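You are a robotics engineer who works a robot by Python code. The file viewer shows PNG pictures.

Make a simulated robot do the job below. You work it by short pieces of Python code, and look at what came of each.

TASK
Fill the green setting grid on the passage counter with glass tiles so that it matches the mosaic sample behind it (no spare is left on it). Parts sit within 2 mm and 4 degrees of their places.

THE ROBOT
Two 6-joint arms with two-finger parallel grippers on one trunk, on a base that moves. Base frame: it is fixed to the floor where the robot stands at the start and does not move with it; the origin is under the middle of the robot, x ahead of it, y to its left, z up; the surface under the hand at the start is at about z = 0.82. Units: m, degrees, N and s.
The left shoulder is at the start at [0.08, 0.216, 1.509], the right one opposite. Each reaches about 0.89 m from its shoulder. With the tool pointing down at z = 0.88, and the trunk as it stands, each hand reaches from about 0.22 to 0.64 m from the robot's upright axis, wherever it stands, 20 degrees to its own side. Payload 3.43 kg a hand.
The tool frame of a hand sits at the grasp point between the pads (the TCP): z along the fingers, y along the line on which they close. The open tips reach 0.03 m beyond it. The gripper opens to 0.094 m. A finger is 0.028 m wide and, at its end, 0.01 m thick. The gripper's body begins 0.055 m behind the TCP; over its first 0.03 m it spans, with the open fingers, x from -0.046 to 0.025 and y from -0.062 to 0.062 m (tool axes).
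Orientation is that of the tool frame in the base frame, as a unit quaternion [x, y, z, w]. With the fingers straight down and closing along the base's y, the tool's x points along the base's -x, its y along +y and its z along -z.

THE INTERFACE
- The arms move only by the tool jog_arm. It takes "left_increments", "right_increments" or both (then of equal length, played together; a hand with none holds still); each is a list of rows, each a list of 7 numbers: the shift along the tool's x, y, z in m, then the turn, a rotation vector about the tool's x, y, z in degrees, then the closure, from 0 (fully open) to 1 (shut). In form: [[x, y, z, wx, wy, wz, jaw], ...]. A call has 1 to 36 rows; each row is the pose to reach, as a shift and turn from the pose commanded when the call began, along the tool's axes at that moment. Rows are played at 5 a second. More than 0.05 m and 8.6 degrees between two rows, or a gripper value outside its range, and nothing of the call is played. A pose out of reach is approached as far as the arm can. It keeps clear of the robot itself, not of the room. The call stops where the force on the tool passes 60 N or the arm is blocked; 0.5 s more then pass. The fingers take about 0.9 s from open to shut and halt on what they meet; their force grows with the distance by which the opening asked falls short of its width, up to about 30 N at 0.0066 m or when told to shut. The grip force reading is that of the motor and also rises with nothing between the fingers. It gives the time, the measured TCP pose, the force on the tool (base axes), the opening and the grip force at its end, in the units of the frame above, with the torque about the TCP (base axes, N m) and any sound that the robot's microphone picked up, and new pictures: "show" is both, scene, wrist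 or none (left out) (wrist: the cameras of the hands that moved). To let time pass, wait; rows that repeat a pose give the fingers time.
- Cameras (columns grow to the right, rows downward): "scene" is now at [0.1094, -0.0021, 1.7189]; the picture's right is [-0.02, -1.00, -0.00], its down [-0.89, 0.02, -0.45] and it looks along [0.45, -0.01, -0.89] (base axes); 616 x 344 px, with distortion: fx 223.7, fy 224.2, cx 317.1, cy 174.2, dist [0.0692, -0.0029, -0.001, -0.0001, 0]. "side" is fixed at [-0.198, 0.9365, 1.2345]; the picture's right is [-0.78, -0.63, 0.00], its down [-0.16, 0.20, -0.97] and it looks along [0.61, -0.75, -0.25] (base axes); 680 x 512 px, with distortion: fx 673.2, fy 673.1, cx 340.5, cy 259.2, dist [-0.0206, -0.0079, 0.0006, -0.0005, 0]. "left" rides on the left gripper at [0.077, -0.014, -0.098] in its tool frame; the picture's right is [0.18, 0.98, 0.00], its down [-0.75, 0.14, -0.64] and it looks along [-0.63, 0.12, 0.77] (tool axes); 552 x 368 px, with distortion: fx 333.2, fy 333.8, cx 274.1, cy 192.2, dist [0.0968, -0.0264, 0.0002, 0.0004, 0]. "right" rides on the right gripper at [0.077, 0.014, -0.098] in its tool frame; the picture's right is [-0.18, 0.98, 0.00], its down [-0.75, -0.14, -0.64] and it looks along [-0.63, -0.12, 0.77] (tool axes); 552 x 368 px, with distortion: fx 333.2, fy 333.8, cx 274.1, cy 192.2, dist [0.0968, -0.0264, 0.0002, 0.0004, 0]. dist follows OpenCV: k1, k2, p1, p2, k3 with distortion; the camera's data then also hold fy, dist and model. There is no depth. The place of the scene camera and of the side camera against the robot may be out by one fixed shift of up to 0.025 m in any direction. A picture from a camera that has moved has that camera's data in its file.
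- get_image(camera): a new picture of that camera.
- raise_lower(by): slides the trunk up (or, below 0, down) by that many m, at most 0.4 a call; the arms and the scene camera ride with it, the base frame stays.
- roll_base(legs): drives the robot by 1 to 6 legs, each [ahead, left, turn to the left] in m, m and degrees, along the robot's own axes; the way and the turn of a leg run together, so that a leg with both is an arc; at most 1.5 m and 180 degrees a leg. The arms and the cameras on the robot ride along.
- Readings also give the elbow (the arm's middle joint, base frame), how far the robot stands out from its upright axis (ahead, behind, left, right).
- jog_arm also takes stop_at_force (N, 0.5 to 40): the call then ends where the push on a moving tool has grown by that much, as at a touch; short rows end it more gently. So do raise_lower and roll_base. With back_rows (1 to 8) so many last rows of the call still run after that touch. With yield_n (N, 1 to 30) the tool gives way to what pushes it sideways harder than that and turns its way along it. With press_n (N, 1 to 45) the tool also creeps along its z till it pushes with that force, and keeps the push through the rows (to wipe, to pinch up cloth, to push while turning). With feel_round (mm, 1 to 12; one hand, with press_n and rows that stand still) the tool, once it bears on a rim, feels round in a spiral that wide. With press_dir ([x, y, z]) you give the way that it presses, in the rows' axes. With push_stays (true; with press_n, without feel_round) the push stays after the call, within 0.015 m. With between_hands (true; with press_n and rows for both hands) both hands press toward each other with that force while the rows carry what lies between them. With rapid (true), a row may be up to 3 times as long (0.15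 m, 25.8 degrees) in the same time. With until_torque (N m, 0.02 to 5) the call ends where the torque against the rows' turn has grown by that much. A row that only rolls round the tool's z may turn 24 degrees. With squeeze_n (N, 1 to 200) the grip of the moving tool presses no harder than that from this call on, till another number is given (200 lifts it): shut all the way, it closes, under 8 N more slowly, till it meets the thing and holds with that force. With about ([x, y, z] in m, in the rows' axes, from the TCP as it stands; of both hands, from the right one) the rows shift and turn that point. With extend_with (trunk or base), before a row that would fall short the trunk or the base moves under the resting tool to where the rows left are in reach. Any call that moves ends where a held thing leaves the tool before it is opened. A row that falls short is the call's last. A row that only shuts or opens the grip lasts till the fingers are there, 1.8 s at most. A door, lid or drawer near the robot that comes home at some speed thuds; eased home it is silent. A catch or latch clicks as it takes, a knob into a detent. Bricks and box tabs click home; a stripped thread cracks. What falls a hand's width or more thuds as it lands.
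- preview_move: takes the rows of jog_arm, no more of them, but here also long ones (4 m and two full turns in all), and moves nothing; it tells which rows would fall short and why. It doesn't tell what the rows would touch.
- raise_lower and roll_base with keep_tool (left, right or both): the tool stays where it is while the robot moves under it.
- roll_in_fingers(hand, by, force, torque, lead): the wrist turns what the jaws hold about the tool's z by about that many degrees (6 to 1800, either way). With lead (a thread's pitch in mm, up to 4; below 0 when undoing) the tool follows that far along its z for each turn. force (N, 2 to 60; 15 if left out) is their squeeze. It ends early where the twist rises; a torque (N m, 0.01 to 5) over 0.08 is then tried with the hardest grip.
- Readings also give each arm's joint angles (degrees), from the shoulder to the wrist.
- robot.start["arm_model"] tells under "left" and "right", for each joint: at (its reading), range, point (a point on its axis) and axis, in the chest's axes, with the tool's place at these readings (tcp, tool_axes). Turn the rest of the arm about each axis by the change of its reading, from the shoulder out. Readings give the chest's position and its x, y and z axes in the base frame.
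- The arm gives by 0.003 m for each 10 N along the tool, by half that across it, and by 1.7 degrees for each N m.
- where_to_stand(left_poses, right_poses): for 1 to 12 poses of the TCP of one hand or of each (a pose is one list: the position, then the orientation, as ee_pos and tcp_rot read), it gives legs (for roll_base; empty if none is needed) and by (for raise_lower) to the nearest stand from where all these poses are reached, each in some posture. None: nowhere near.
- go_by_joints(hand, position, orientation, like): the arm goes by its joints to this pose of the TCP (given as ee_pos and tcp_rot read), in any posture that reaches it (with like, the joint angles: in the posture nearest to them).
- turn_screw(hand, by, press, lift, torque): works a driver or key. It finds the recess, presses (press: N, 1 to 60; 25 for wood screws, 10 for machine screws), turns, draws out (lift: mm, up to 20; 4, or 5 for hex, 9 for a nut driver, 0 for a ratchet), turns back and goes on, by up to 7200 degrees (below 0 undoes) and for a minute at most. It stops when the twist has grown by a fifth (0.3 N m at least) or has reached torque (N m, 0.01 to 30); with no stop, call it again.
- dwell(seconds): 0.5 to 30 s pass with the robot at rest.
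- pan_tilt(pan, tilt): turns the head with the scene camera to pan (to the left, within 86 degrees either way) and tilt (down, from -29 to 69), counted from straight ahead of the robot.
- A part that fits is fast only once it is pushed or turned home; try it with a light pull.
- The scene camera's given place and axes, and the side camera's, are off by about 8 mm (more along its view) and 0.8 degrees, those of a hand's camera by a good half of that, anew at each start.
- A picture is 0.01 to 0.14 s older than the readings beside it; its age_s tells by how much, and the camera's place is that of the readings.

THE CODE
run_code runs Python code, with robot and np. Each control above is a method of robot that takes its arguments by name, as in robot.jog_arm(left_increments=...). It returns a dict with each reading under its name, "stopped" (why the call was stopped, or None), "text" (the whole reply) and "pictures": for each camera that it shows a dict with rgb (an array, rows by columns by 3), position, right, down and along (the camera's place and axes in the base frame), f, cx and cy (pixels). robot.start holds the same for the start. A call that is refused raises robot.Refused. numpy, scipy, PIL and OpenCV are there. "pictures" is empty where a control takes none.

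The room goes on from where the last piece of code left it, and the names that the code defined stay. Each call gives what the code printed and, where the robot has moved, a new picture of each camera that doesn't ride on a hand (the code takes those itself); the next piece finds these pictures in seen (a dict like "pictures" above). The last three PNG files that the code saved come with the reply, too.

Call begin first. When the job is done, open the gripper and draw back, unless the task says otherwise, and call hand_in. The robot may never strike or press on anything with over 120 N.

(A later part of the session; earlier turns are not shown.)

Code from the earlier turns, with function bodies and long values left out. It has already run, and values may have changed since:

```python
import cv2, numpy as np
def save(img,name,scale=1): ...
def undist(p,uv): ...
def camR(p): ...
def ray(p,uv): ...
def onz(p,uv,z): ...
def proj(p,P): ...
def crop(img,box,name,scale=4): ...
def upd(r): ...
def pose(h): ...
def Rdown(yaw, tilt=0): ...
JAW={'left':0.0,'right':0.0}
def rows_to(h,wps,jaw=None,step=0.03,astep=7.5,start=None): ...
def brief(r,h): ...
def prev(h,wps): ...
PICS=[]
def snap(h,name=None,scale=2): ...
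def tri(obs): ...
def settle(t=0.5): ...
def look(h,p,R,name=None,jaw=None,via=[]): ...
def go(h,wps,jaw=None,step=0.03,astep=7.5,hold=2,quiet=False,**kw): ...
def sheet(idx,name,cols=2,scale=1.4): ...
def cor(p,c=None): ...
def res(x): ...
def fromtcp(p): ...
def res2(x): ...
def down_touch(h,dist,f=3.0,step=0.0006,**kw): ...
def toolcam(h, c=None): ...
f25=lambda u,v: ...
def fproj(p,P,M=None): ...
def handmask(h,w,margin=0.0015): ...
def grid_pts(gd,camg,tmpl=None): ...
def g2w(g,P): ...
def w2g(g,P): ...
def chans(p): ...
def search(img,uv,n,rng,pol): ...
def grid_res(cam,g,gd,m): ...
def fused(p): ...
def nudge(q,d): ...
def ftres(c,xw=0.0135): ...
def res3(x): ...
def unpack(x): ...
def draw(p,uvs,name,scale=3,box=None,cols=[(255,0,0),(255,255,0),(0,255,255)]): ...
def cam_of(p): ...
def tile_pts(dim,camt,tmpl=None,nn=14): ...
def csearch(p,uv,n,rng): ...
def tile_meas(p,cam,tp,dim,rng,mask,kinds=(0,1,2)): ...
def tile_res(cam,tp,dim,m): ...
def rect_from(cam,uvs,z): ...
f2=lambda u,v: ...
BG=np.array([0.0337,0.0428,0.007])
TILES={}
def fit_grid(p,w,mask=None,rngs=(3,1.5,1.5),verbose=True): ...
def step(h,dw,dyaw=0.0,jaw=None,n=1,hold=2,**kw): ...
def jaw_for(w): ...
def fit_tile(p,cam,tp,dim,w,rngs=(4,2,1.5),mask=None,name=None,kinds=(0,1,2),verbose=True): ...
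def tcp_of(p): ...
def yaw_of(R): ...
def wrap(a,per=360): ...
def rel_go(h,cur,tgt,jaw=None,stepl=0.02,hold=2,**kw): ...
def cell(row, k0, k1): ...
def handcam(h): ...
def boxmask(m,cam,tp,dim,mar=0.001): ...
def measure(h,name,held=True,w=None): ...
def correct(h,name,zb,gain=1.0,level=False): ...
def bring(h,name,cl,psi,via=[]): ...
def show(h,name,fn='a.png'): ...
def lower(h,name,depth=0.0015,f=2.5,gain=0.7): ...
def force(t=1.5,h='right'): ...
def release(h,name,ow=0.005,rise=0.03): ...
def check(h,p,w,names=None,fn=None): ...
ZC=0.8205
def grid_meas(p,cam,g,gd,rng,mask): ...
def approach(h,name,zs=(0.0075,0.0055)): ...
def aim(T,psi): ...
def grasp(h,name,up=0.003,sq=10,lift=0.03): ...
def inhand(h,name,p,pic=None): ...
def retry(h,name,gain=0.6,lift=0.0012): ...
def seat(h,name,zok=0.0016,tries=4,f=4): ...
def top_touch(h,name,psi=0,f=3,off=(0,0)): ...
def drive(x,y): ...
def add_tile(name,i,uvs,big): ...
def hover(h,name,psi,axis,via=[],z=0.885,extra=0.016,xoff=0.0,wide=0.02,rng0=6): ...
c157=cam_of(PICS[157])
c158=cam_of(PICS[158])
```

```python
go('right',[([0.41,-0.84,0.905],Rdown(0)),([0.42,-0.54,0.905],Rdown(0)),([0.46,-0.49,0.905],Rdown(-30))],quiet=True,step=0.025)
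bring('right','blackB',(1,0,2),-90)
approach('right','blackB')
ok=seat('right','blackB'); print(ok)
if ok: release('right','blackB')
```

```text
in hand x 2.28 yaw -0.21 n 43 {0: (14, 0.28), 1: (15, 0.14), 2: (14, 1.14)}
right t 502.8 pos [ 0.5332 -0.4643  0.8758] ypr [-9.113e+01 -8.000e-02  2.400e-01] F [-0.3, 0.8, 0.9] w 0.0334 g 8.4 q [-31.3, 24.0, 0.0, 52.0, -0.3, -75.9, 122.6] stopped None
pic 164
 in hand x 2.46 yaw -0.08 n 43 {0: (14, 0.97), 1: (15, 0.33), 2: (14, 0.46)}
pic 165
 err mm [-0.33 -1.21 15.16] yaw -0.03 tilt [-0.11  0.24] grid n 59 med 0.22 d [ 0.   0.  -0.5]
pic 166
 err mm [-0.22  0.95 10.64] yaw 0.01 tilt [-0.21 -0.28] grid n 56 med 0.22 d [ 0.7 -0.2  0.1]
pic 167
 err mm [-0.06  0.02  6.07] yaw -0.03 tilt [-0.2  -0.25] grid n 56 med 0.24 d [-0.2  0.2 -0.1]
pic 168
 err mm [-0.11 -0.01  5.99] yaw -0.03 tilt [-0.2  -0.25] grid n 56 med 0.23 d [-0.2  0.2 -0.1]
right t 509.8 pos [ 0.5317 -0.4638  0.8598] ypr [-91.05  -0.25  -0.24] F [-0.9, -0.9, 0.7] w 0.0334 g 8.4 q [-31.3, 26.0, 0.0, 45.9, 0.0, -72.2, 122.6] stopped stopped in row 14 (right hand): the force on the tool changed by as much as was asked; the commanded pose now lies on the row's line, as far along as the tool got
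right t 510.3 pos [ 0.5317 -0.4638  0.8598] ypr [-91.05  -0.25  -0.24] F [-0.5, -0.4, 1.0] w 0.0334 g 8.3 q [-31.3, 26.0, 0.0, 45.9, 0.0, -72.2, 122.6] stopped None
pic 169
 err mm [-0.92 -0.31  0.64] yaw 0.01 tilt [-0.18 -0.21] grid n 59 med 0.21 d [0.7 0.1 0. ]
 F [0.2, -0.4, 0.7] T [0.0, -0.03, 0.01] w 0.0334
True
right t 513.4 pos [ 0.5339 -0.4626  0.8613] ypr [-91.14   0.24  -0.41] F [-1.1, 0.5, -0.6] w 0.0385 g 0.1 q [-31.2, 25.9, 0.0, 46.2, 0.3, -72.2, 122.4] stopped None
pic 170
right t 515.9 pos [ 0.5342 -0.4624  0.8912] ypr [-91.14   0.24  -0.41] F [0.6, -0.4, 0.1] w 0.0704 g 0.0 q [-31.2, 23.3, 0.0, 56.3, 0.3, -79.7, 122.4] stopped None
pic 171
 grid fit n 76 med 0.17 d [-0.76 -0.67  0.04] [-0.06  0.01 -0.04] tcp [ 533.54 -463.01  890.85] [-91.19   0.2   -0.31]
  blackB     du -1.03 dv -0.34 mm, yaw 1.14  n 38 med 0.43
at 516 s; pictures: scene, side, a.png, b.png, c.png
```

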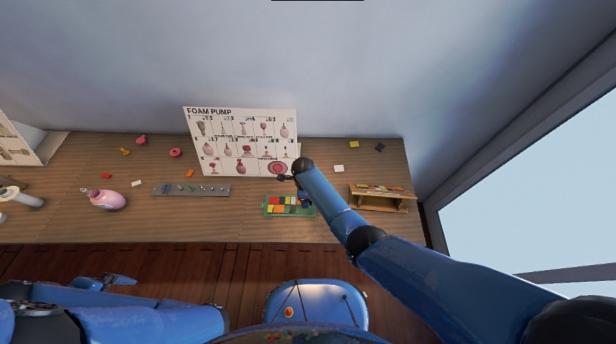

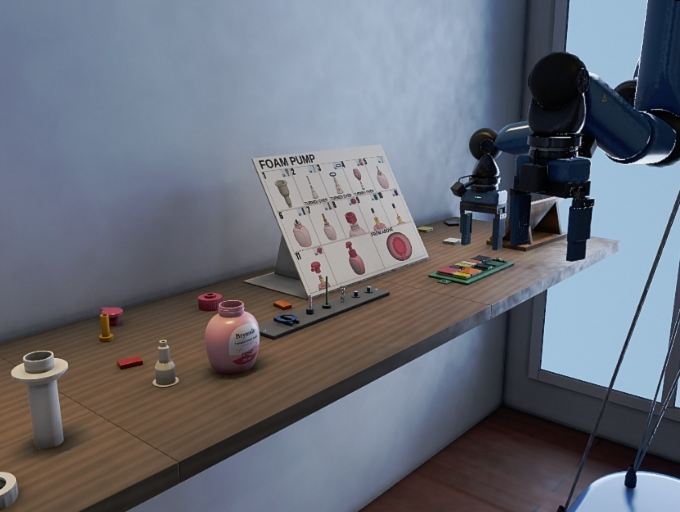

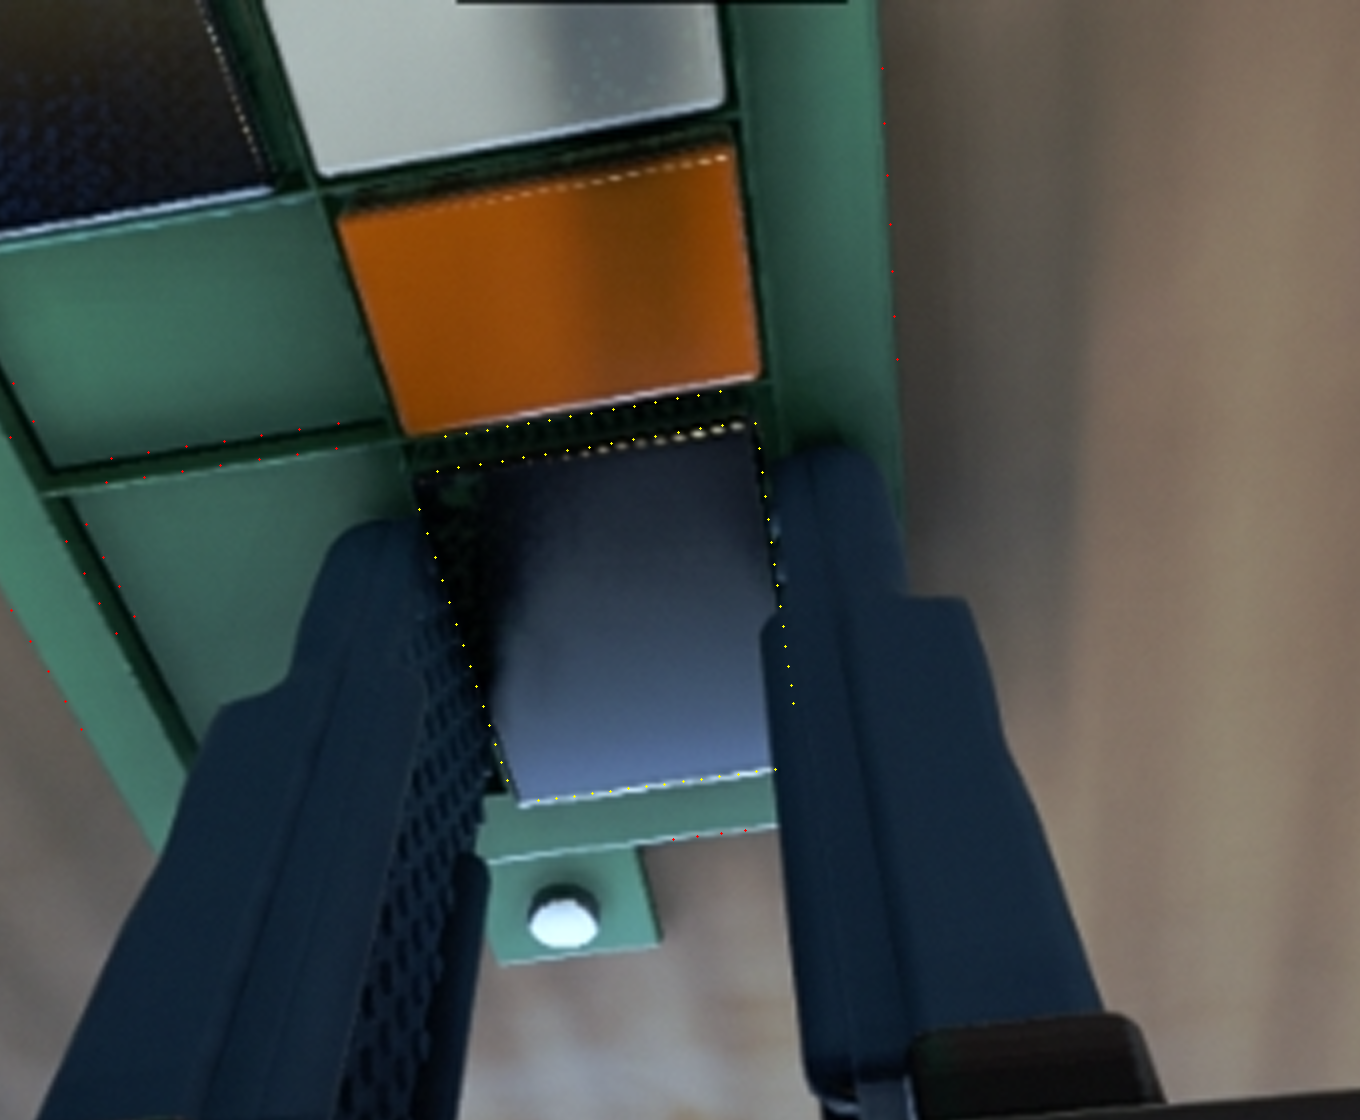

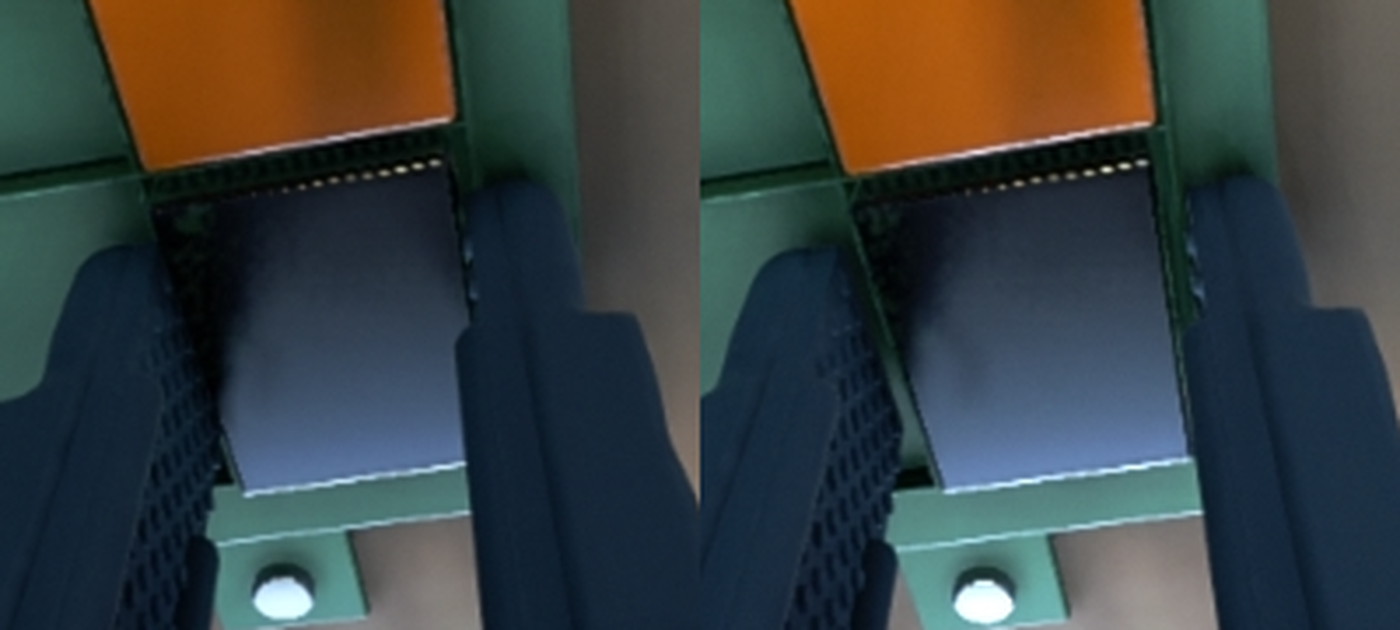

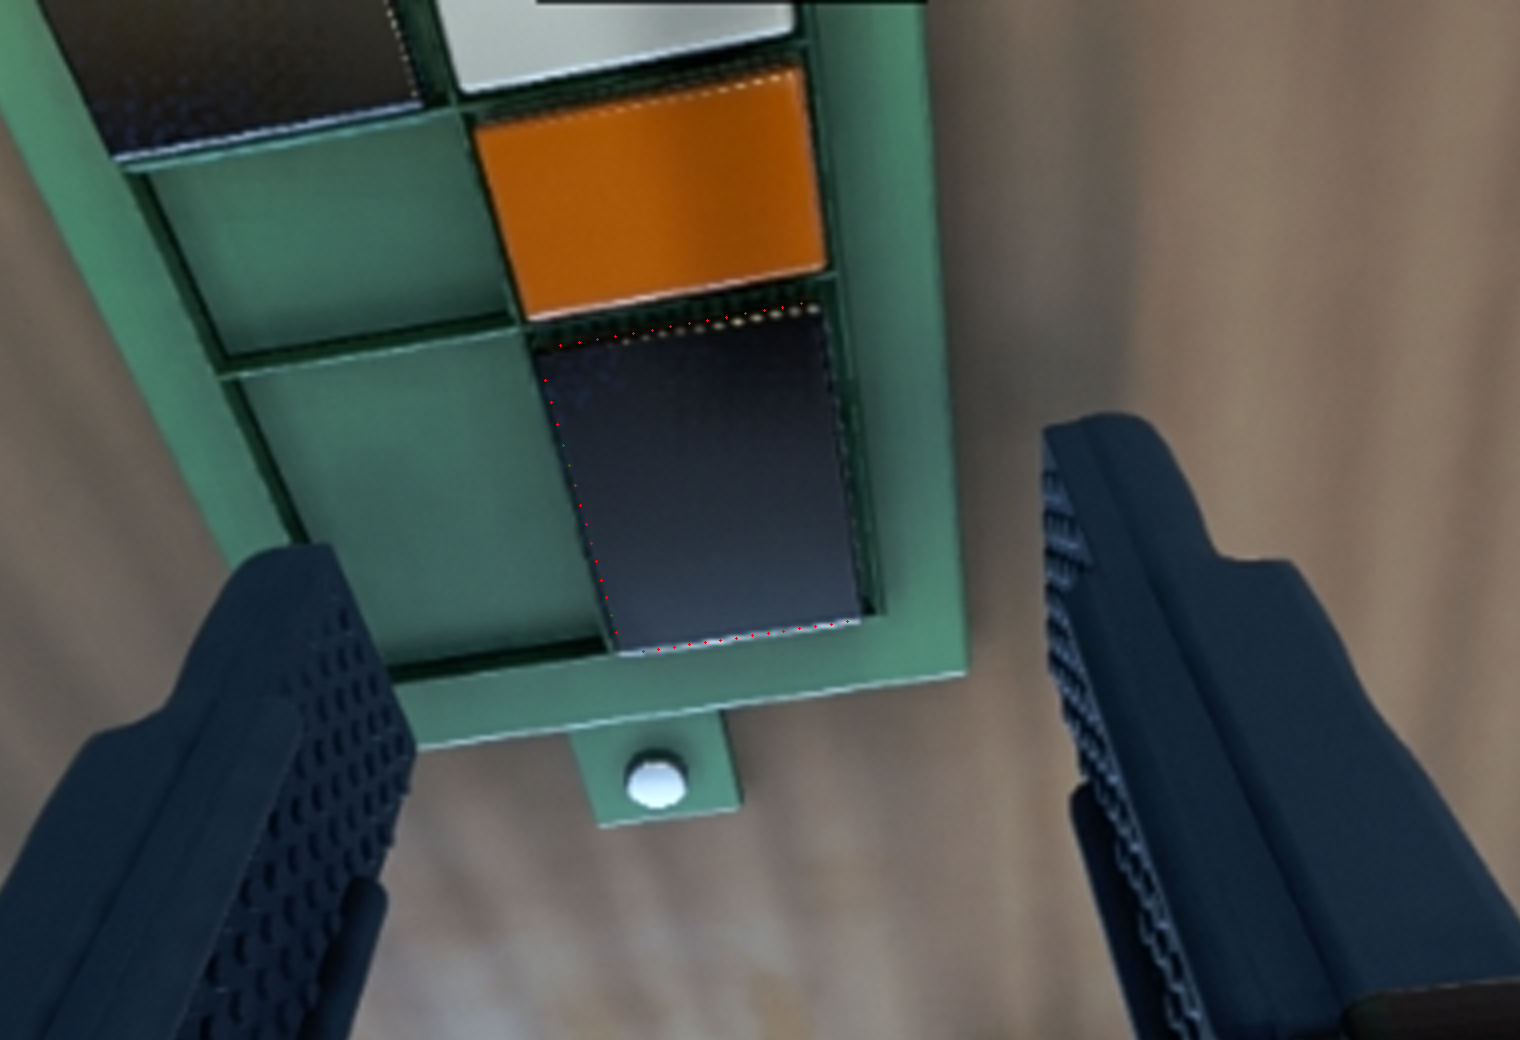

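```python
go('right',[([0.52,-0.48,0.96],Rdown(-80)),([0.50,-0.58,1.04],Rdown(5))],quiet=True,jaw=0.0)
drive(0.18,-0.47)
go('right',[([0.70,-0.62,1.05],Rdown(6))],quiet=True)
r=upd(robot.raise_lower(by=-0.11)); brief(r,'right'); print(r['right_elbow'])
look('right',[0.76,-0.69,0.93],Rdown(6),'a.png')
look('right',[0.79,-0.69,0.89],Rdown(6),'b.png')
```

```text
base [0.1748, -0.4707, -0.1] None
right t 521.7 pos [ 0.6328 -0.5497  1.0392] ypr [ 4.59 -0.11 -0.23] F [1.0, 0.0, 0.2] w 0.0941 g 0.0 q [-19.8, 8.8, 0.0, 104.0, -0.2, -112.7, 15.0] stopped None
right t 525.1 pos [ 0.6992 -0.6201  0.9419] ypr [6.31 0.11 0.12] F [0.5, 0.5, -0.5] w 0.0941 g 0.1 q [-8.3, 16.7, 0.0, 95.2, 0.1, -112.0, 2.1] stopped None
[0.3946, -0.6655, 1.0651]
right t 527.0 pos [ 0.7597 -0.6892  0.9292] ypr [ 5.84  0.02 -0.34] F [-0.3, 1.0, 0.1] w 0.0941 g 0.0 q [0.5, 25.2, 0.0, 80.0, -0.2, -105.1, -6.3] stopped None
pic 172
right t 528.6 pos [ 0.7905 -0.6919  0.8901] ypr [ 5.73 -0.13  0.22] F [-0.3, -0.3, 0.1] w 0.0941 g 0.1 q [0.8, 30.4, 0.0, 64.3, 0.3, -94.6, -6.5] stopped None
pic 173
at 529 s; pictures: scene, side, a.png, b.png
```

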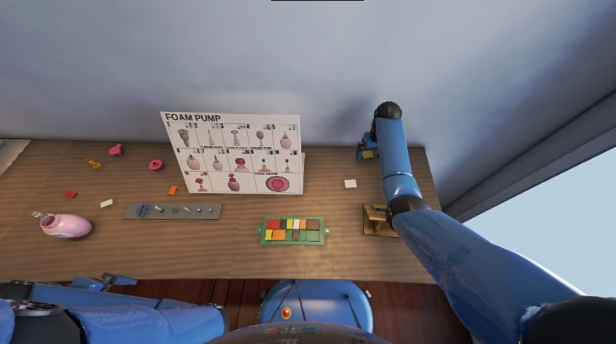

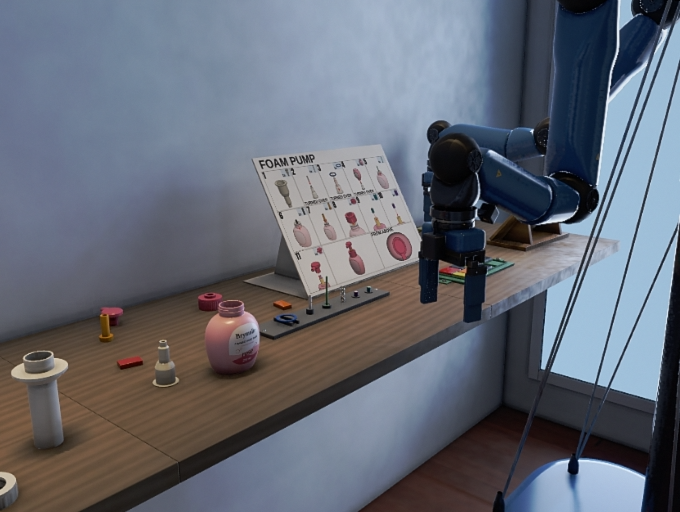

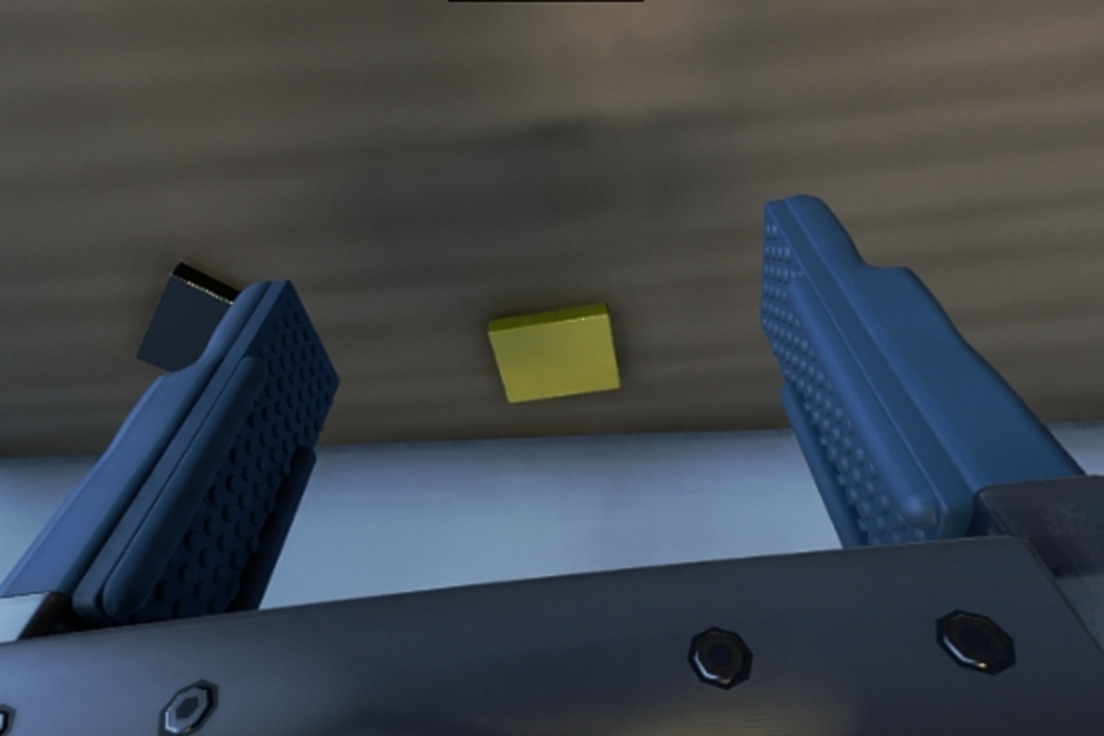

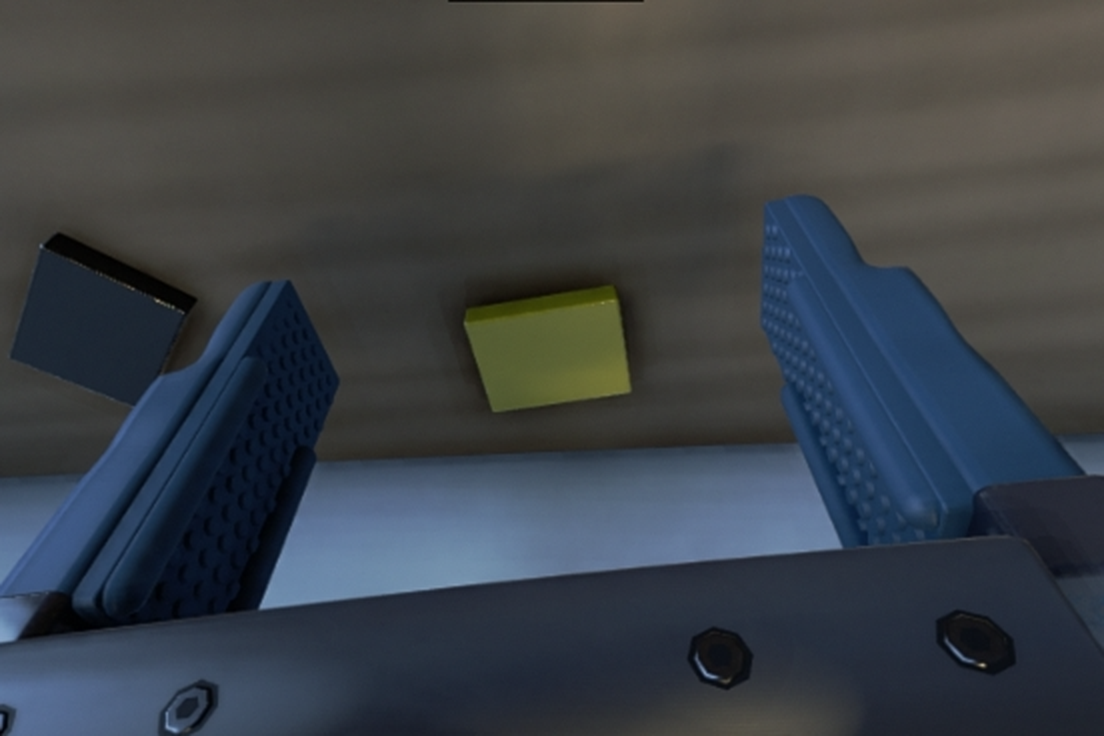

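```python
p=PICS[173]; print('edge',onz(cam_of(p),[f2(400,459),f2(560,453),f2(760,445)],ZC).round(4))
T=TILES['yellowB']; T['tp'],m=fit_tile(p,cam_of(p),T['tp'],BG,0.094)
T['xoff']=-0.015; psi=np.degrees(T['tp'][3]); a_=aim(T,psi); print(a_,psi,'body reaches x',a_[0]+0.046*np.cos(np.radians(psi))+0.03*abs(np.sin(np.radians(psi))))
JAW['right']=jaw_for(0.079)
r=go('right',[(np.r_[a_,0.885],Rdown(psi))],step=0.004,stop_at_force=4)
assert not r['stopped']
hover('right','yellowB',6,1,xoff=-0.015)
```

```text
edge [[ 0.8765 -0.7453  0.8205]
 [ 0.8782 -0.6903  0.8205]
 [ 0.8794 -0.623   0.8205]]
 tile fit n 70 med 0.42 pose [ 0.8322 -0.6901  0.8205] 6.25 moved [-0.89 -0.33] -0.29
[ 0.81725393 -0.69168898] 6.2524950512038995 body reaches x 0.8662476039734526
right t 530.6 pos [ 0.8174 -0.6905  0.8846] ypr [6.19 0.1  0.23] F [-0.2, 0.7, -0.9] w 0.0788 g 0.0 q [0.7, 36.3, 0.0, 53.4, 0.3, -89.8, -7.0] stopped None
pic 174
 tile fit n 70 med 0.35 pose [ 0.8318 -0.6887  0.8205] 6.36 moved [-0.37  1.32] 0.11
right t 533.6 pos [ 0.8165 -0.6901  0.8649] ypr [ 6.88  0.36 -0.21] F [-0.8, 0.3, -0.1] w 0.061 g 0.1 q [0.4, 37.3, 0.0, 48.0, -0.2, -85.6, -7.2] stopped None
pic 175
 tile fit n 57 med 0.15 pose [ 0.8324 -0.6892  0.8205] 6.4 moved [ 0.65 -0.51] 0.04
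 offset mm [ 1.05 -0.64] dyaw -0.43
at 534 s; pictures: scene, side, a.png
```

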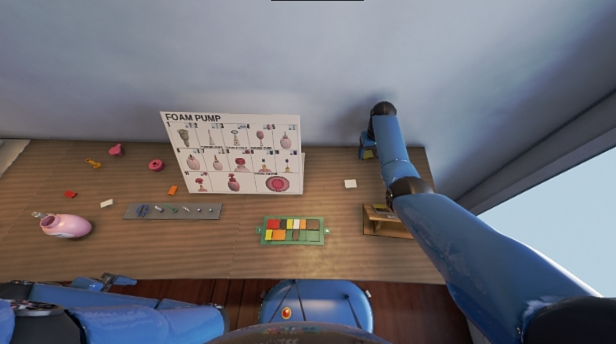

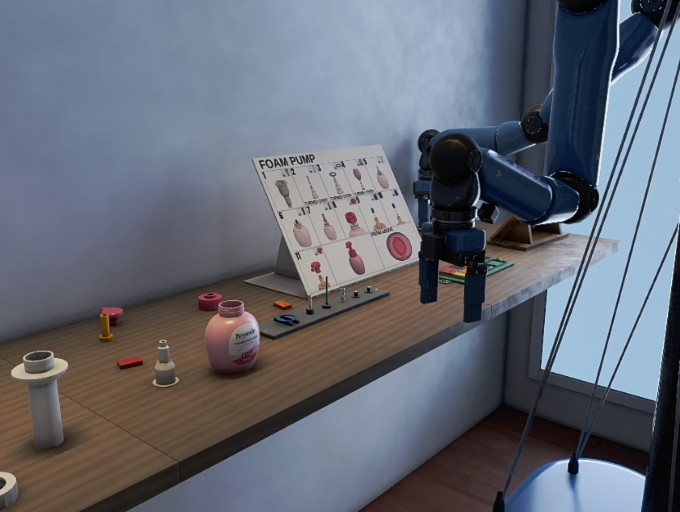

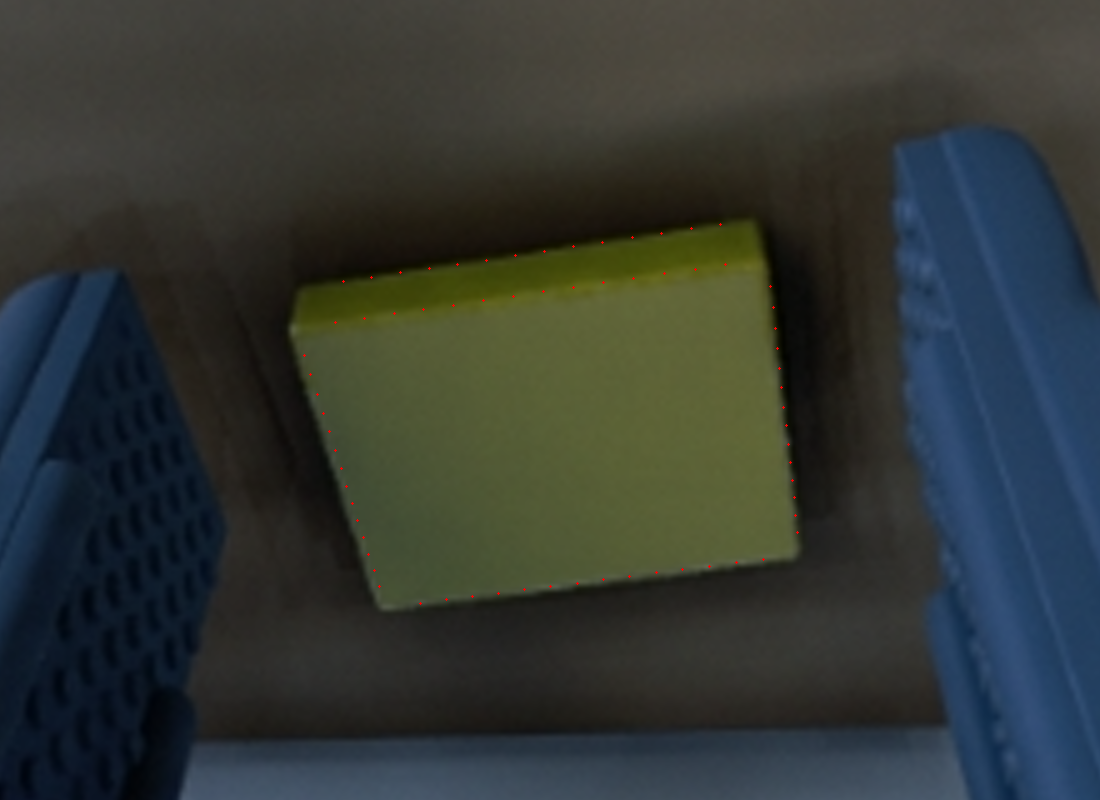

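```python
grasp('right','yellowB',up=0.0033,sq=14)
go('right',[([0.77,-0.68,0.905],Rdown(5)),([0.72,-0.62,0.915],Rdown(0))],step=0.025)
inhand('right','yellowB',snap('right'),'a.png')
```

```text
right t 538.5 pos [ 0.818  -0.6915  0.85  ] ypr [6.31 0.   0.  ] F [0.6, -0.2, 1.3] w 0.0601 g 0.5 q [0.8, 38.2, 0.0, 43.7, 0.0, -81.8, -7.1] stopped stopped in row 17 (right hand): the force on the tool changed by as much as was asked; the commanded pose now lies on the row's line, as far along as the tool got
right t 540.9 pos [ 0.819  -0.6922  0.8523] ypr [6.31 0.   0.  ] F [0.3, 0.5, 0.0] w 0.0609 g 0.0 q [0.7, 37.9, 0.0, 44.6, 0.0, -82.5, -7.0] stopped None
pic 176
 tile fit n 70 med 0.41 pose [ 0.8329 -0.6896  0.8205] 6.44 moved [ 0.45 -0.31] 0.04
right t 544.0 pos [ 0.819  -0.692   0.8524] ypr [6.31 0.   0.  ] F [0.4, -0.3, 0.2] w 0.0421 g 14.5 q [0.7, 38.0, 0.0, 44.5, 0.0, -82.5, -7.0] stopped None
pic 177
right t 545.7 pos [ 0.8179 -0.6921  0.8834] ypr [6.31 0.   0.  ] F [0.4, -0.4, -0.8] w 0.0421 g 14.7 q [0.7, 36.6, 0.0, 52.5, 0.0, -89.1, -7.0] stopped None
pic 178
 in hand x 15.41 yaw -0.01 n 45 {0: (18, 0.26), 1: (14, 0.8), 2: (13, 1.33)}
 in hand x 15.41 yaw -0.01 n 45 {0: (18, 0.26), 1: (14, 0.8), 2: (13, 1.33)}
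right t 547.7 pos [ 0.7181 -0.6199  0.9148] ypr [ 0.   -0.11  0.  ] F [0.7, 0.5, 0.0] w 0.0421 g 14.3 q [-8.0, 18.9, 0.0, 87.0, 0.1, -105.8, 8.0] stopped None
pic 179
 in hand x 15.36 yaw 0.55 n 45 {0: (18, 0.46), 1: (14, 0.45), 2: (13, 1.02)}
at 548 s; pictures: scene, side, b.png, a.png
```

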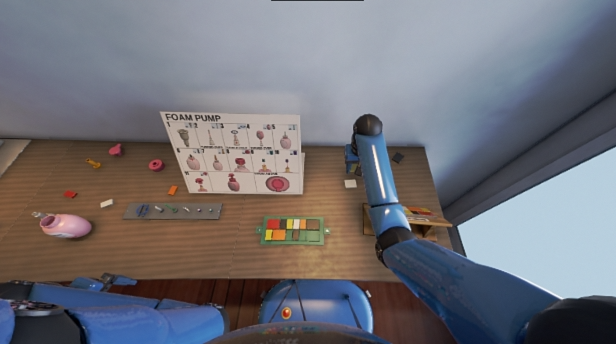

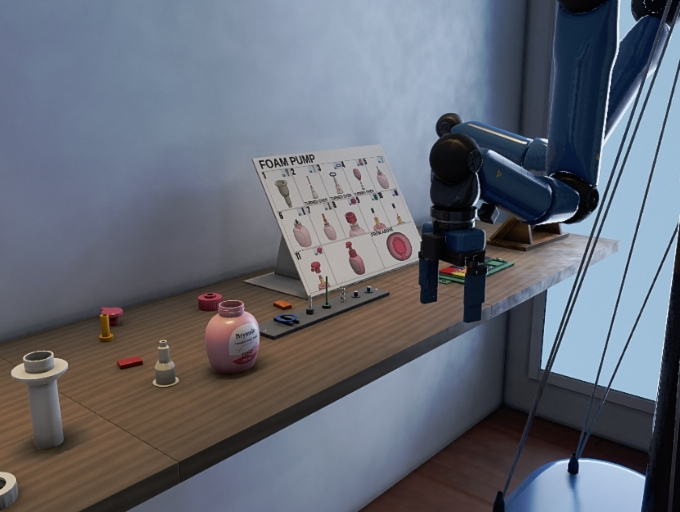

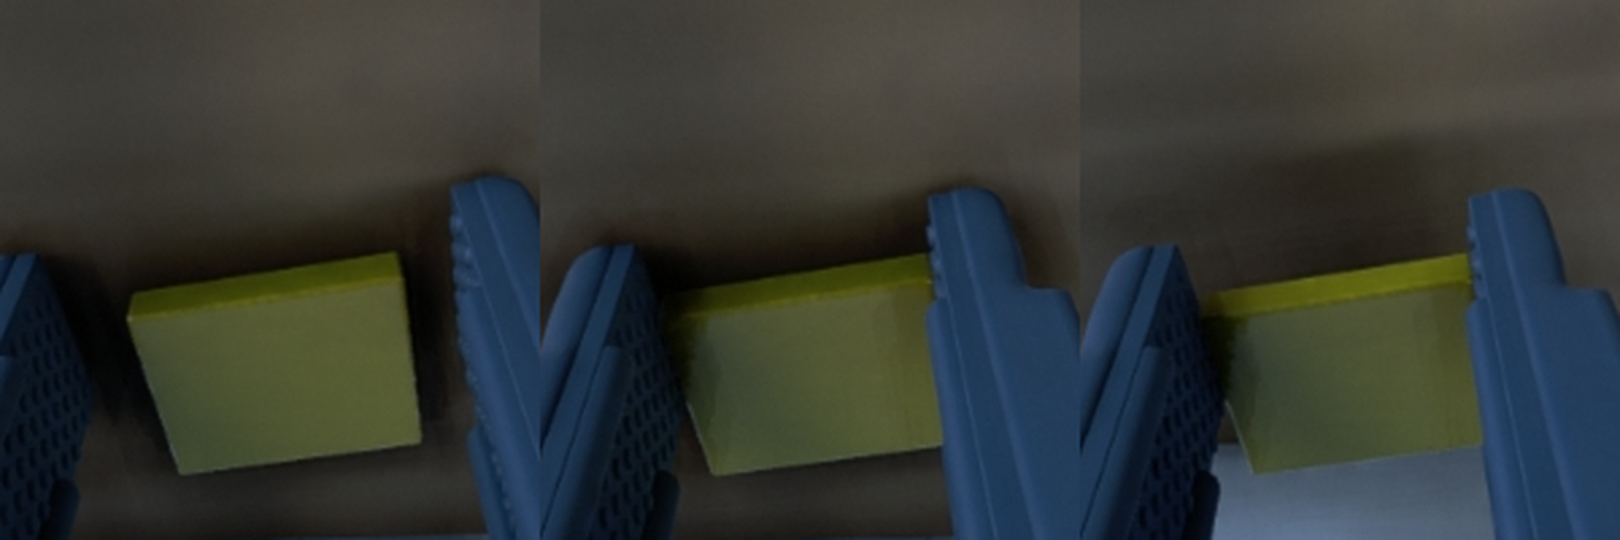

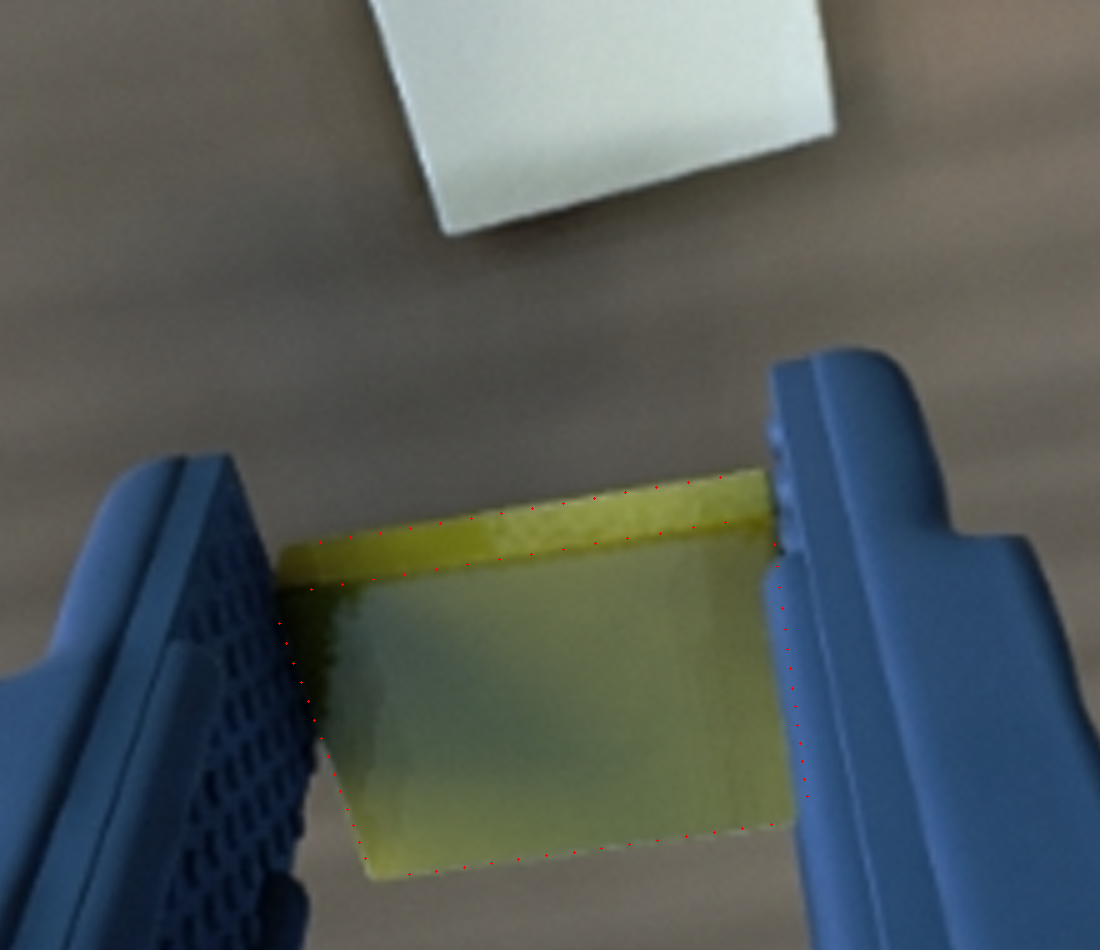

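```python
r=upd(robot.raise_lower(by=0.11)); brief(r,'right')
go('right',[([0.62,-0.52,0.96],Rdown(0)),([0.52,-0.48,0.92],Rdown(0))],quiet=True,step=0.025)
bring('right','yellowB',(-1,0,2),0)
approach('right','yellowB')
ok=seat('right','yellowB',f=3); print(ok)
```

```text
right t 549.6 pos [ 0.7203 -0.6195  1.0229] ypr [ 0.   -0.11  0.  ] F [-0.2, 0.1, 0.2] w 0.0421 g 14.8 q [-8.0, 18.9, 0.0, 86.9, 0.1, -105.7, 8.0] stopped None
 in hand x 15.41 yaw -0.01 n 45 {0: (18, 0.26), 1: (14, 0.8), 2: (13, 1.33)}
right t 555.3 pos [ 0.4827 -0.4645  0.8752] ypr [-1.49 -0.   -0.11] F [-0.3, 0.0, -0.6] w 0.0421 g 15.0 q [-44.2, -5.3, 0.0, 90.4, -0.1, -85.1, 45.8] stopped None
pic 180
 in hand x 15.57 yaw -0.10 n 44 {0: (18, 0.41), 1: (14, 1.21), 2: (12, 0.77)}
pic 181
 err mm [ 0.97 -0.93 16.41] yaw -0.16 tilt [ 0.02 -0.11] grid n 79 med 0.08 d [-0.9  0.1  0.1]
pic 182
 err mm [ 0.67 -0.41 10.79] yaw 0.31 tilt [-0.04 -0.17] grid n 83 med 0.10 d [-0.5 -0.6  0.7]
pic 183
 err mm [-0.59 -0.59  6.27] yaw -0.20 tilt [-0.01 -0.18] grid n 75 med 0.10 d [-0.8 -0.3  0.4]
pic 184
 err mm [-0.6   1.08  6.1 ] yaw -0.20 tilt [ 0.02 -0.18] grid n 68 med 0.08 d [-0.6  0.1  0.2]
pic 185
 err mm [0.7  0.42 6.59] yaw 0.32 tilt [ 0.04 -0.18] grid n 71 med 0.08 d [-0.9 -0.1  0.6]
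right t 564.4 pos [ 0.4815 -0.462   0.8593] ypr [-1.03  0.23 -0.12] F [0.8, -0.5, 1.8] w 0.0421 g 14.4 q [-44.5, -4.6, 0.0, 87.0, -0.1, -82.5, 45.5] stopped stopped in row 14 (right hand): the force on the tool changed by as much as was asked; the commanded pose now lies on the row's line, as far along as the tool got
right t 565.0 pos [ 0.4815 -0.462   0.8593] ypr [-1.03  0.23 -0.12] F [0.1, 0.3, 0.6] w 0.0421 g 14.3 q [-44.5, -4.6, 0.0, 86.9, -0.1, -82.5, 45.5] stopped None
pic 186
 err mm [0.61 1.79 0.8 ] yaw 0.31 tilt [ 0.07 -0.16] grid n 52 med 0.06 d [-0.   0.   0.7]
 F [-0.3, -0.5, 1.4] T [0.05, 0.0, 0.02] w 0.0421
True
at 566 s; pictures: scene, side, a.png
```

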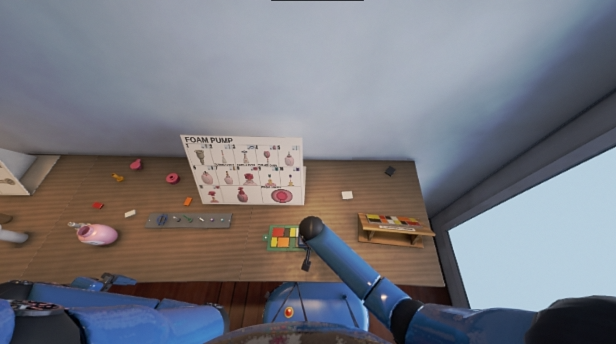

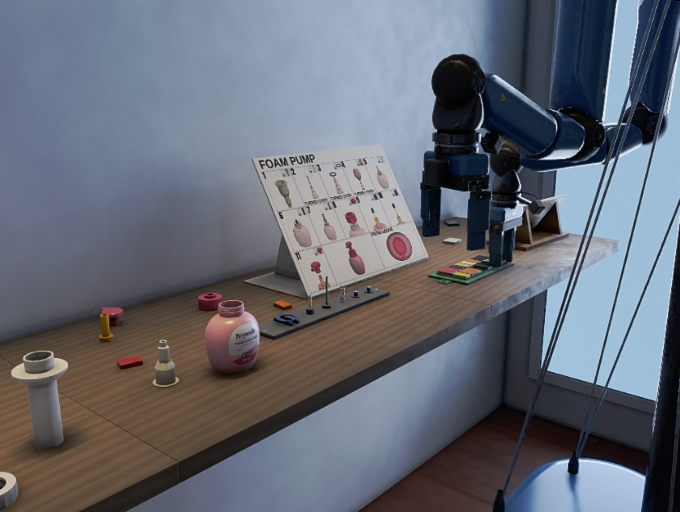

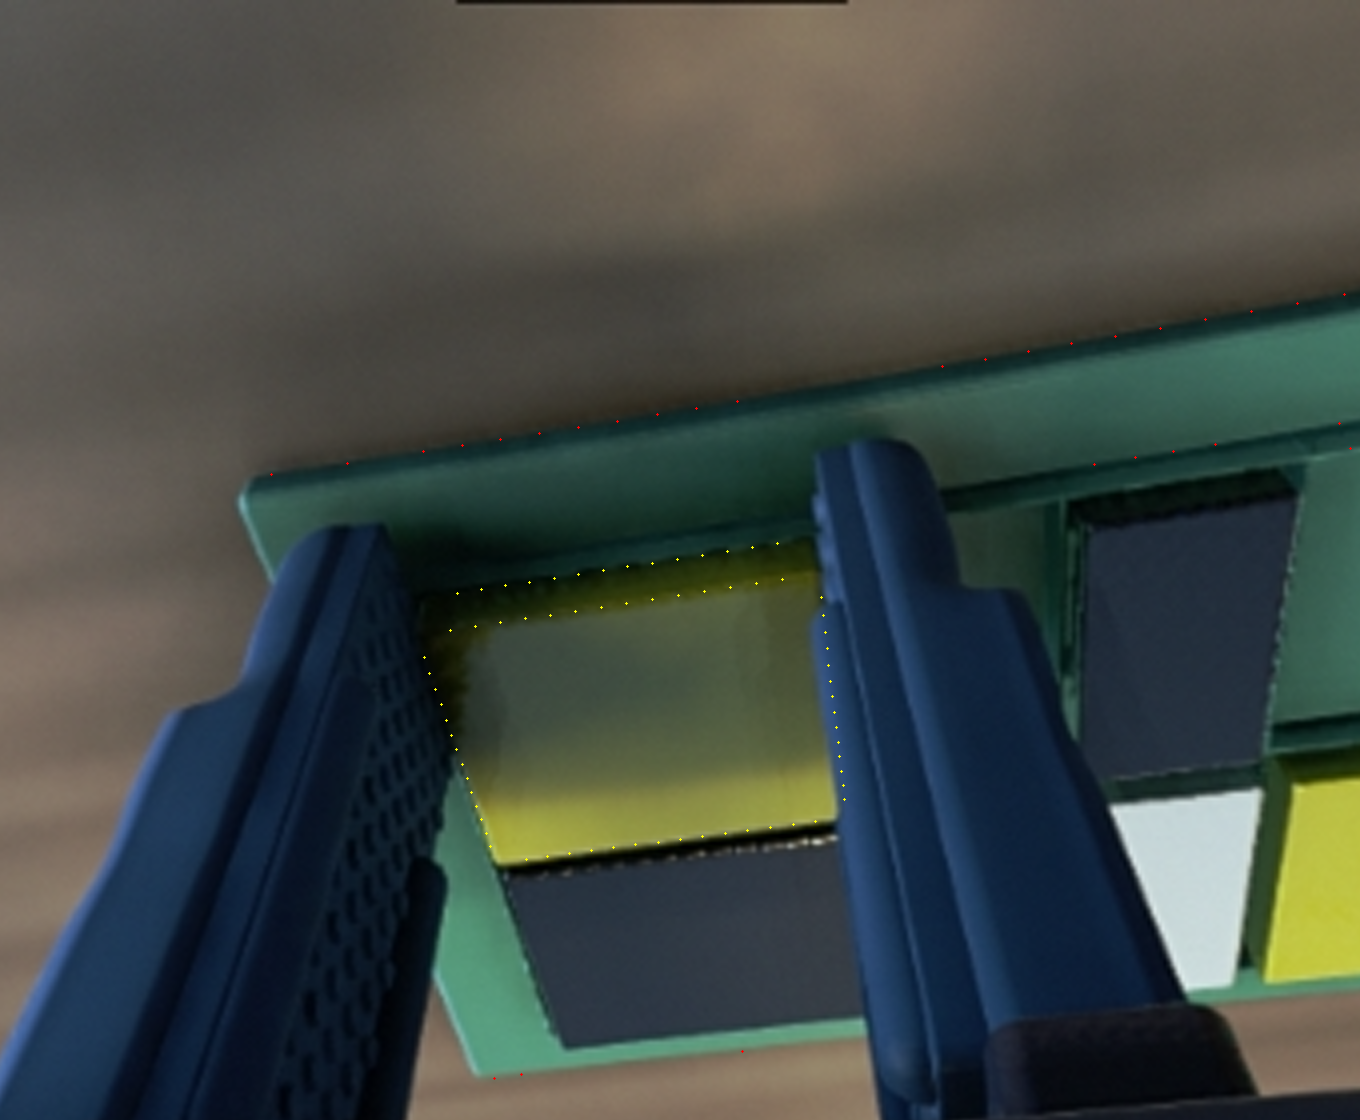

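```python
release('right','yellowB')
p=look('right',[0.50,-0.44,0.92],Rdown(5),jaw=0.0); check('right',p,0.094,fn='a.png');
```

```text
right t 568.6 pos [ 0.4814 -0.4624  0.8601] ypr [-1.03  0.23 -0.12] F [0.5, 0.7, 0.0] w 0.047 g 0.0 q [-44.5, -4.6, 0.0, 87.0, -0.1, -82.6, 45.5] stopped None
pic 187
right t 571.1 pos [ 0.4825 -0.4626  0.8895] ypr [-1.03  0.11 -0.12] F [-0.5, 0.3, 0.0] w 0.0702 g 0.2 q [-44.5, -5.6, 0.0, 93.5, -0.1, -88.1, 45.5] stopped None
pic 188
 grid fit n 93 med 0.09 d [-0.82 -0.17  1.26] [-0.02 -0.03  0.04] tcp [ 481.4  -462.92  890.86] [-0.96  0.   -0.17]
  yellowB    du 0.17 dv 0.75 mm, yaw 0.76  n 47 med 0.38
right t 572.7 pos [ 0.4988 -0.4413  0.921 ] ypr [ 4.93  0.01 -0.34] F [1.1, 0.4, 1.0] w 0.0939 g 0.0 q [-45.3, -1.7, 0.0, 95.0, -0.1, -93.3, 40.4] stopped None
pic 189
 grid fit n 114 med 0.09 d [-0.07  0.9   0.55] [ 0.05 -0.04 -0.06] tcp [ 498.91 -439.8   921.48] [ 4.83 -0.04 -0.23]
  yellowS1   du 1.00 dv -0.05 mm, yaw -1.49  n 24 med 0.38
  whiteS1    du 0.74 dv 1.38 mm, yaw -0.49  n 42 med 0.34
  orangeB    du -0.11 dv 0.93 mm, yaw 0.11  n 33 med 0.10
  yellowS2   du 0.42 dv 1.13 mm, yaw 0.77  n 56 med 0.46
  orangeS1   du 1.01 dv 0.90 mm, yaw 0.20  n 56 med 0.39
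  blackS2    du 0.44 dv 0.37 mm, yaw 0.14  n 39 med 0.27
  blackB     du 0.49 dv -0.06 mm, yaw 0.14  n 42 med 0.21
  yellowB    du 0.03 dv 0.63 mm, yaw 0.36  n 42 med 0.33
at 573 s; pictures: scene, side, b.png, c.png, a.png
```

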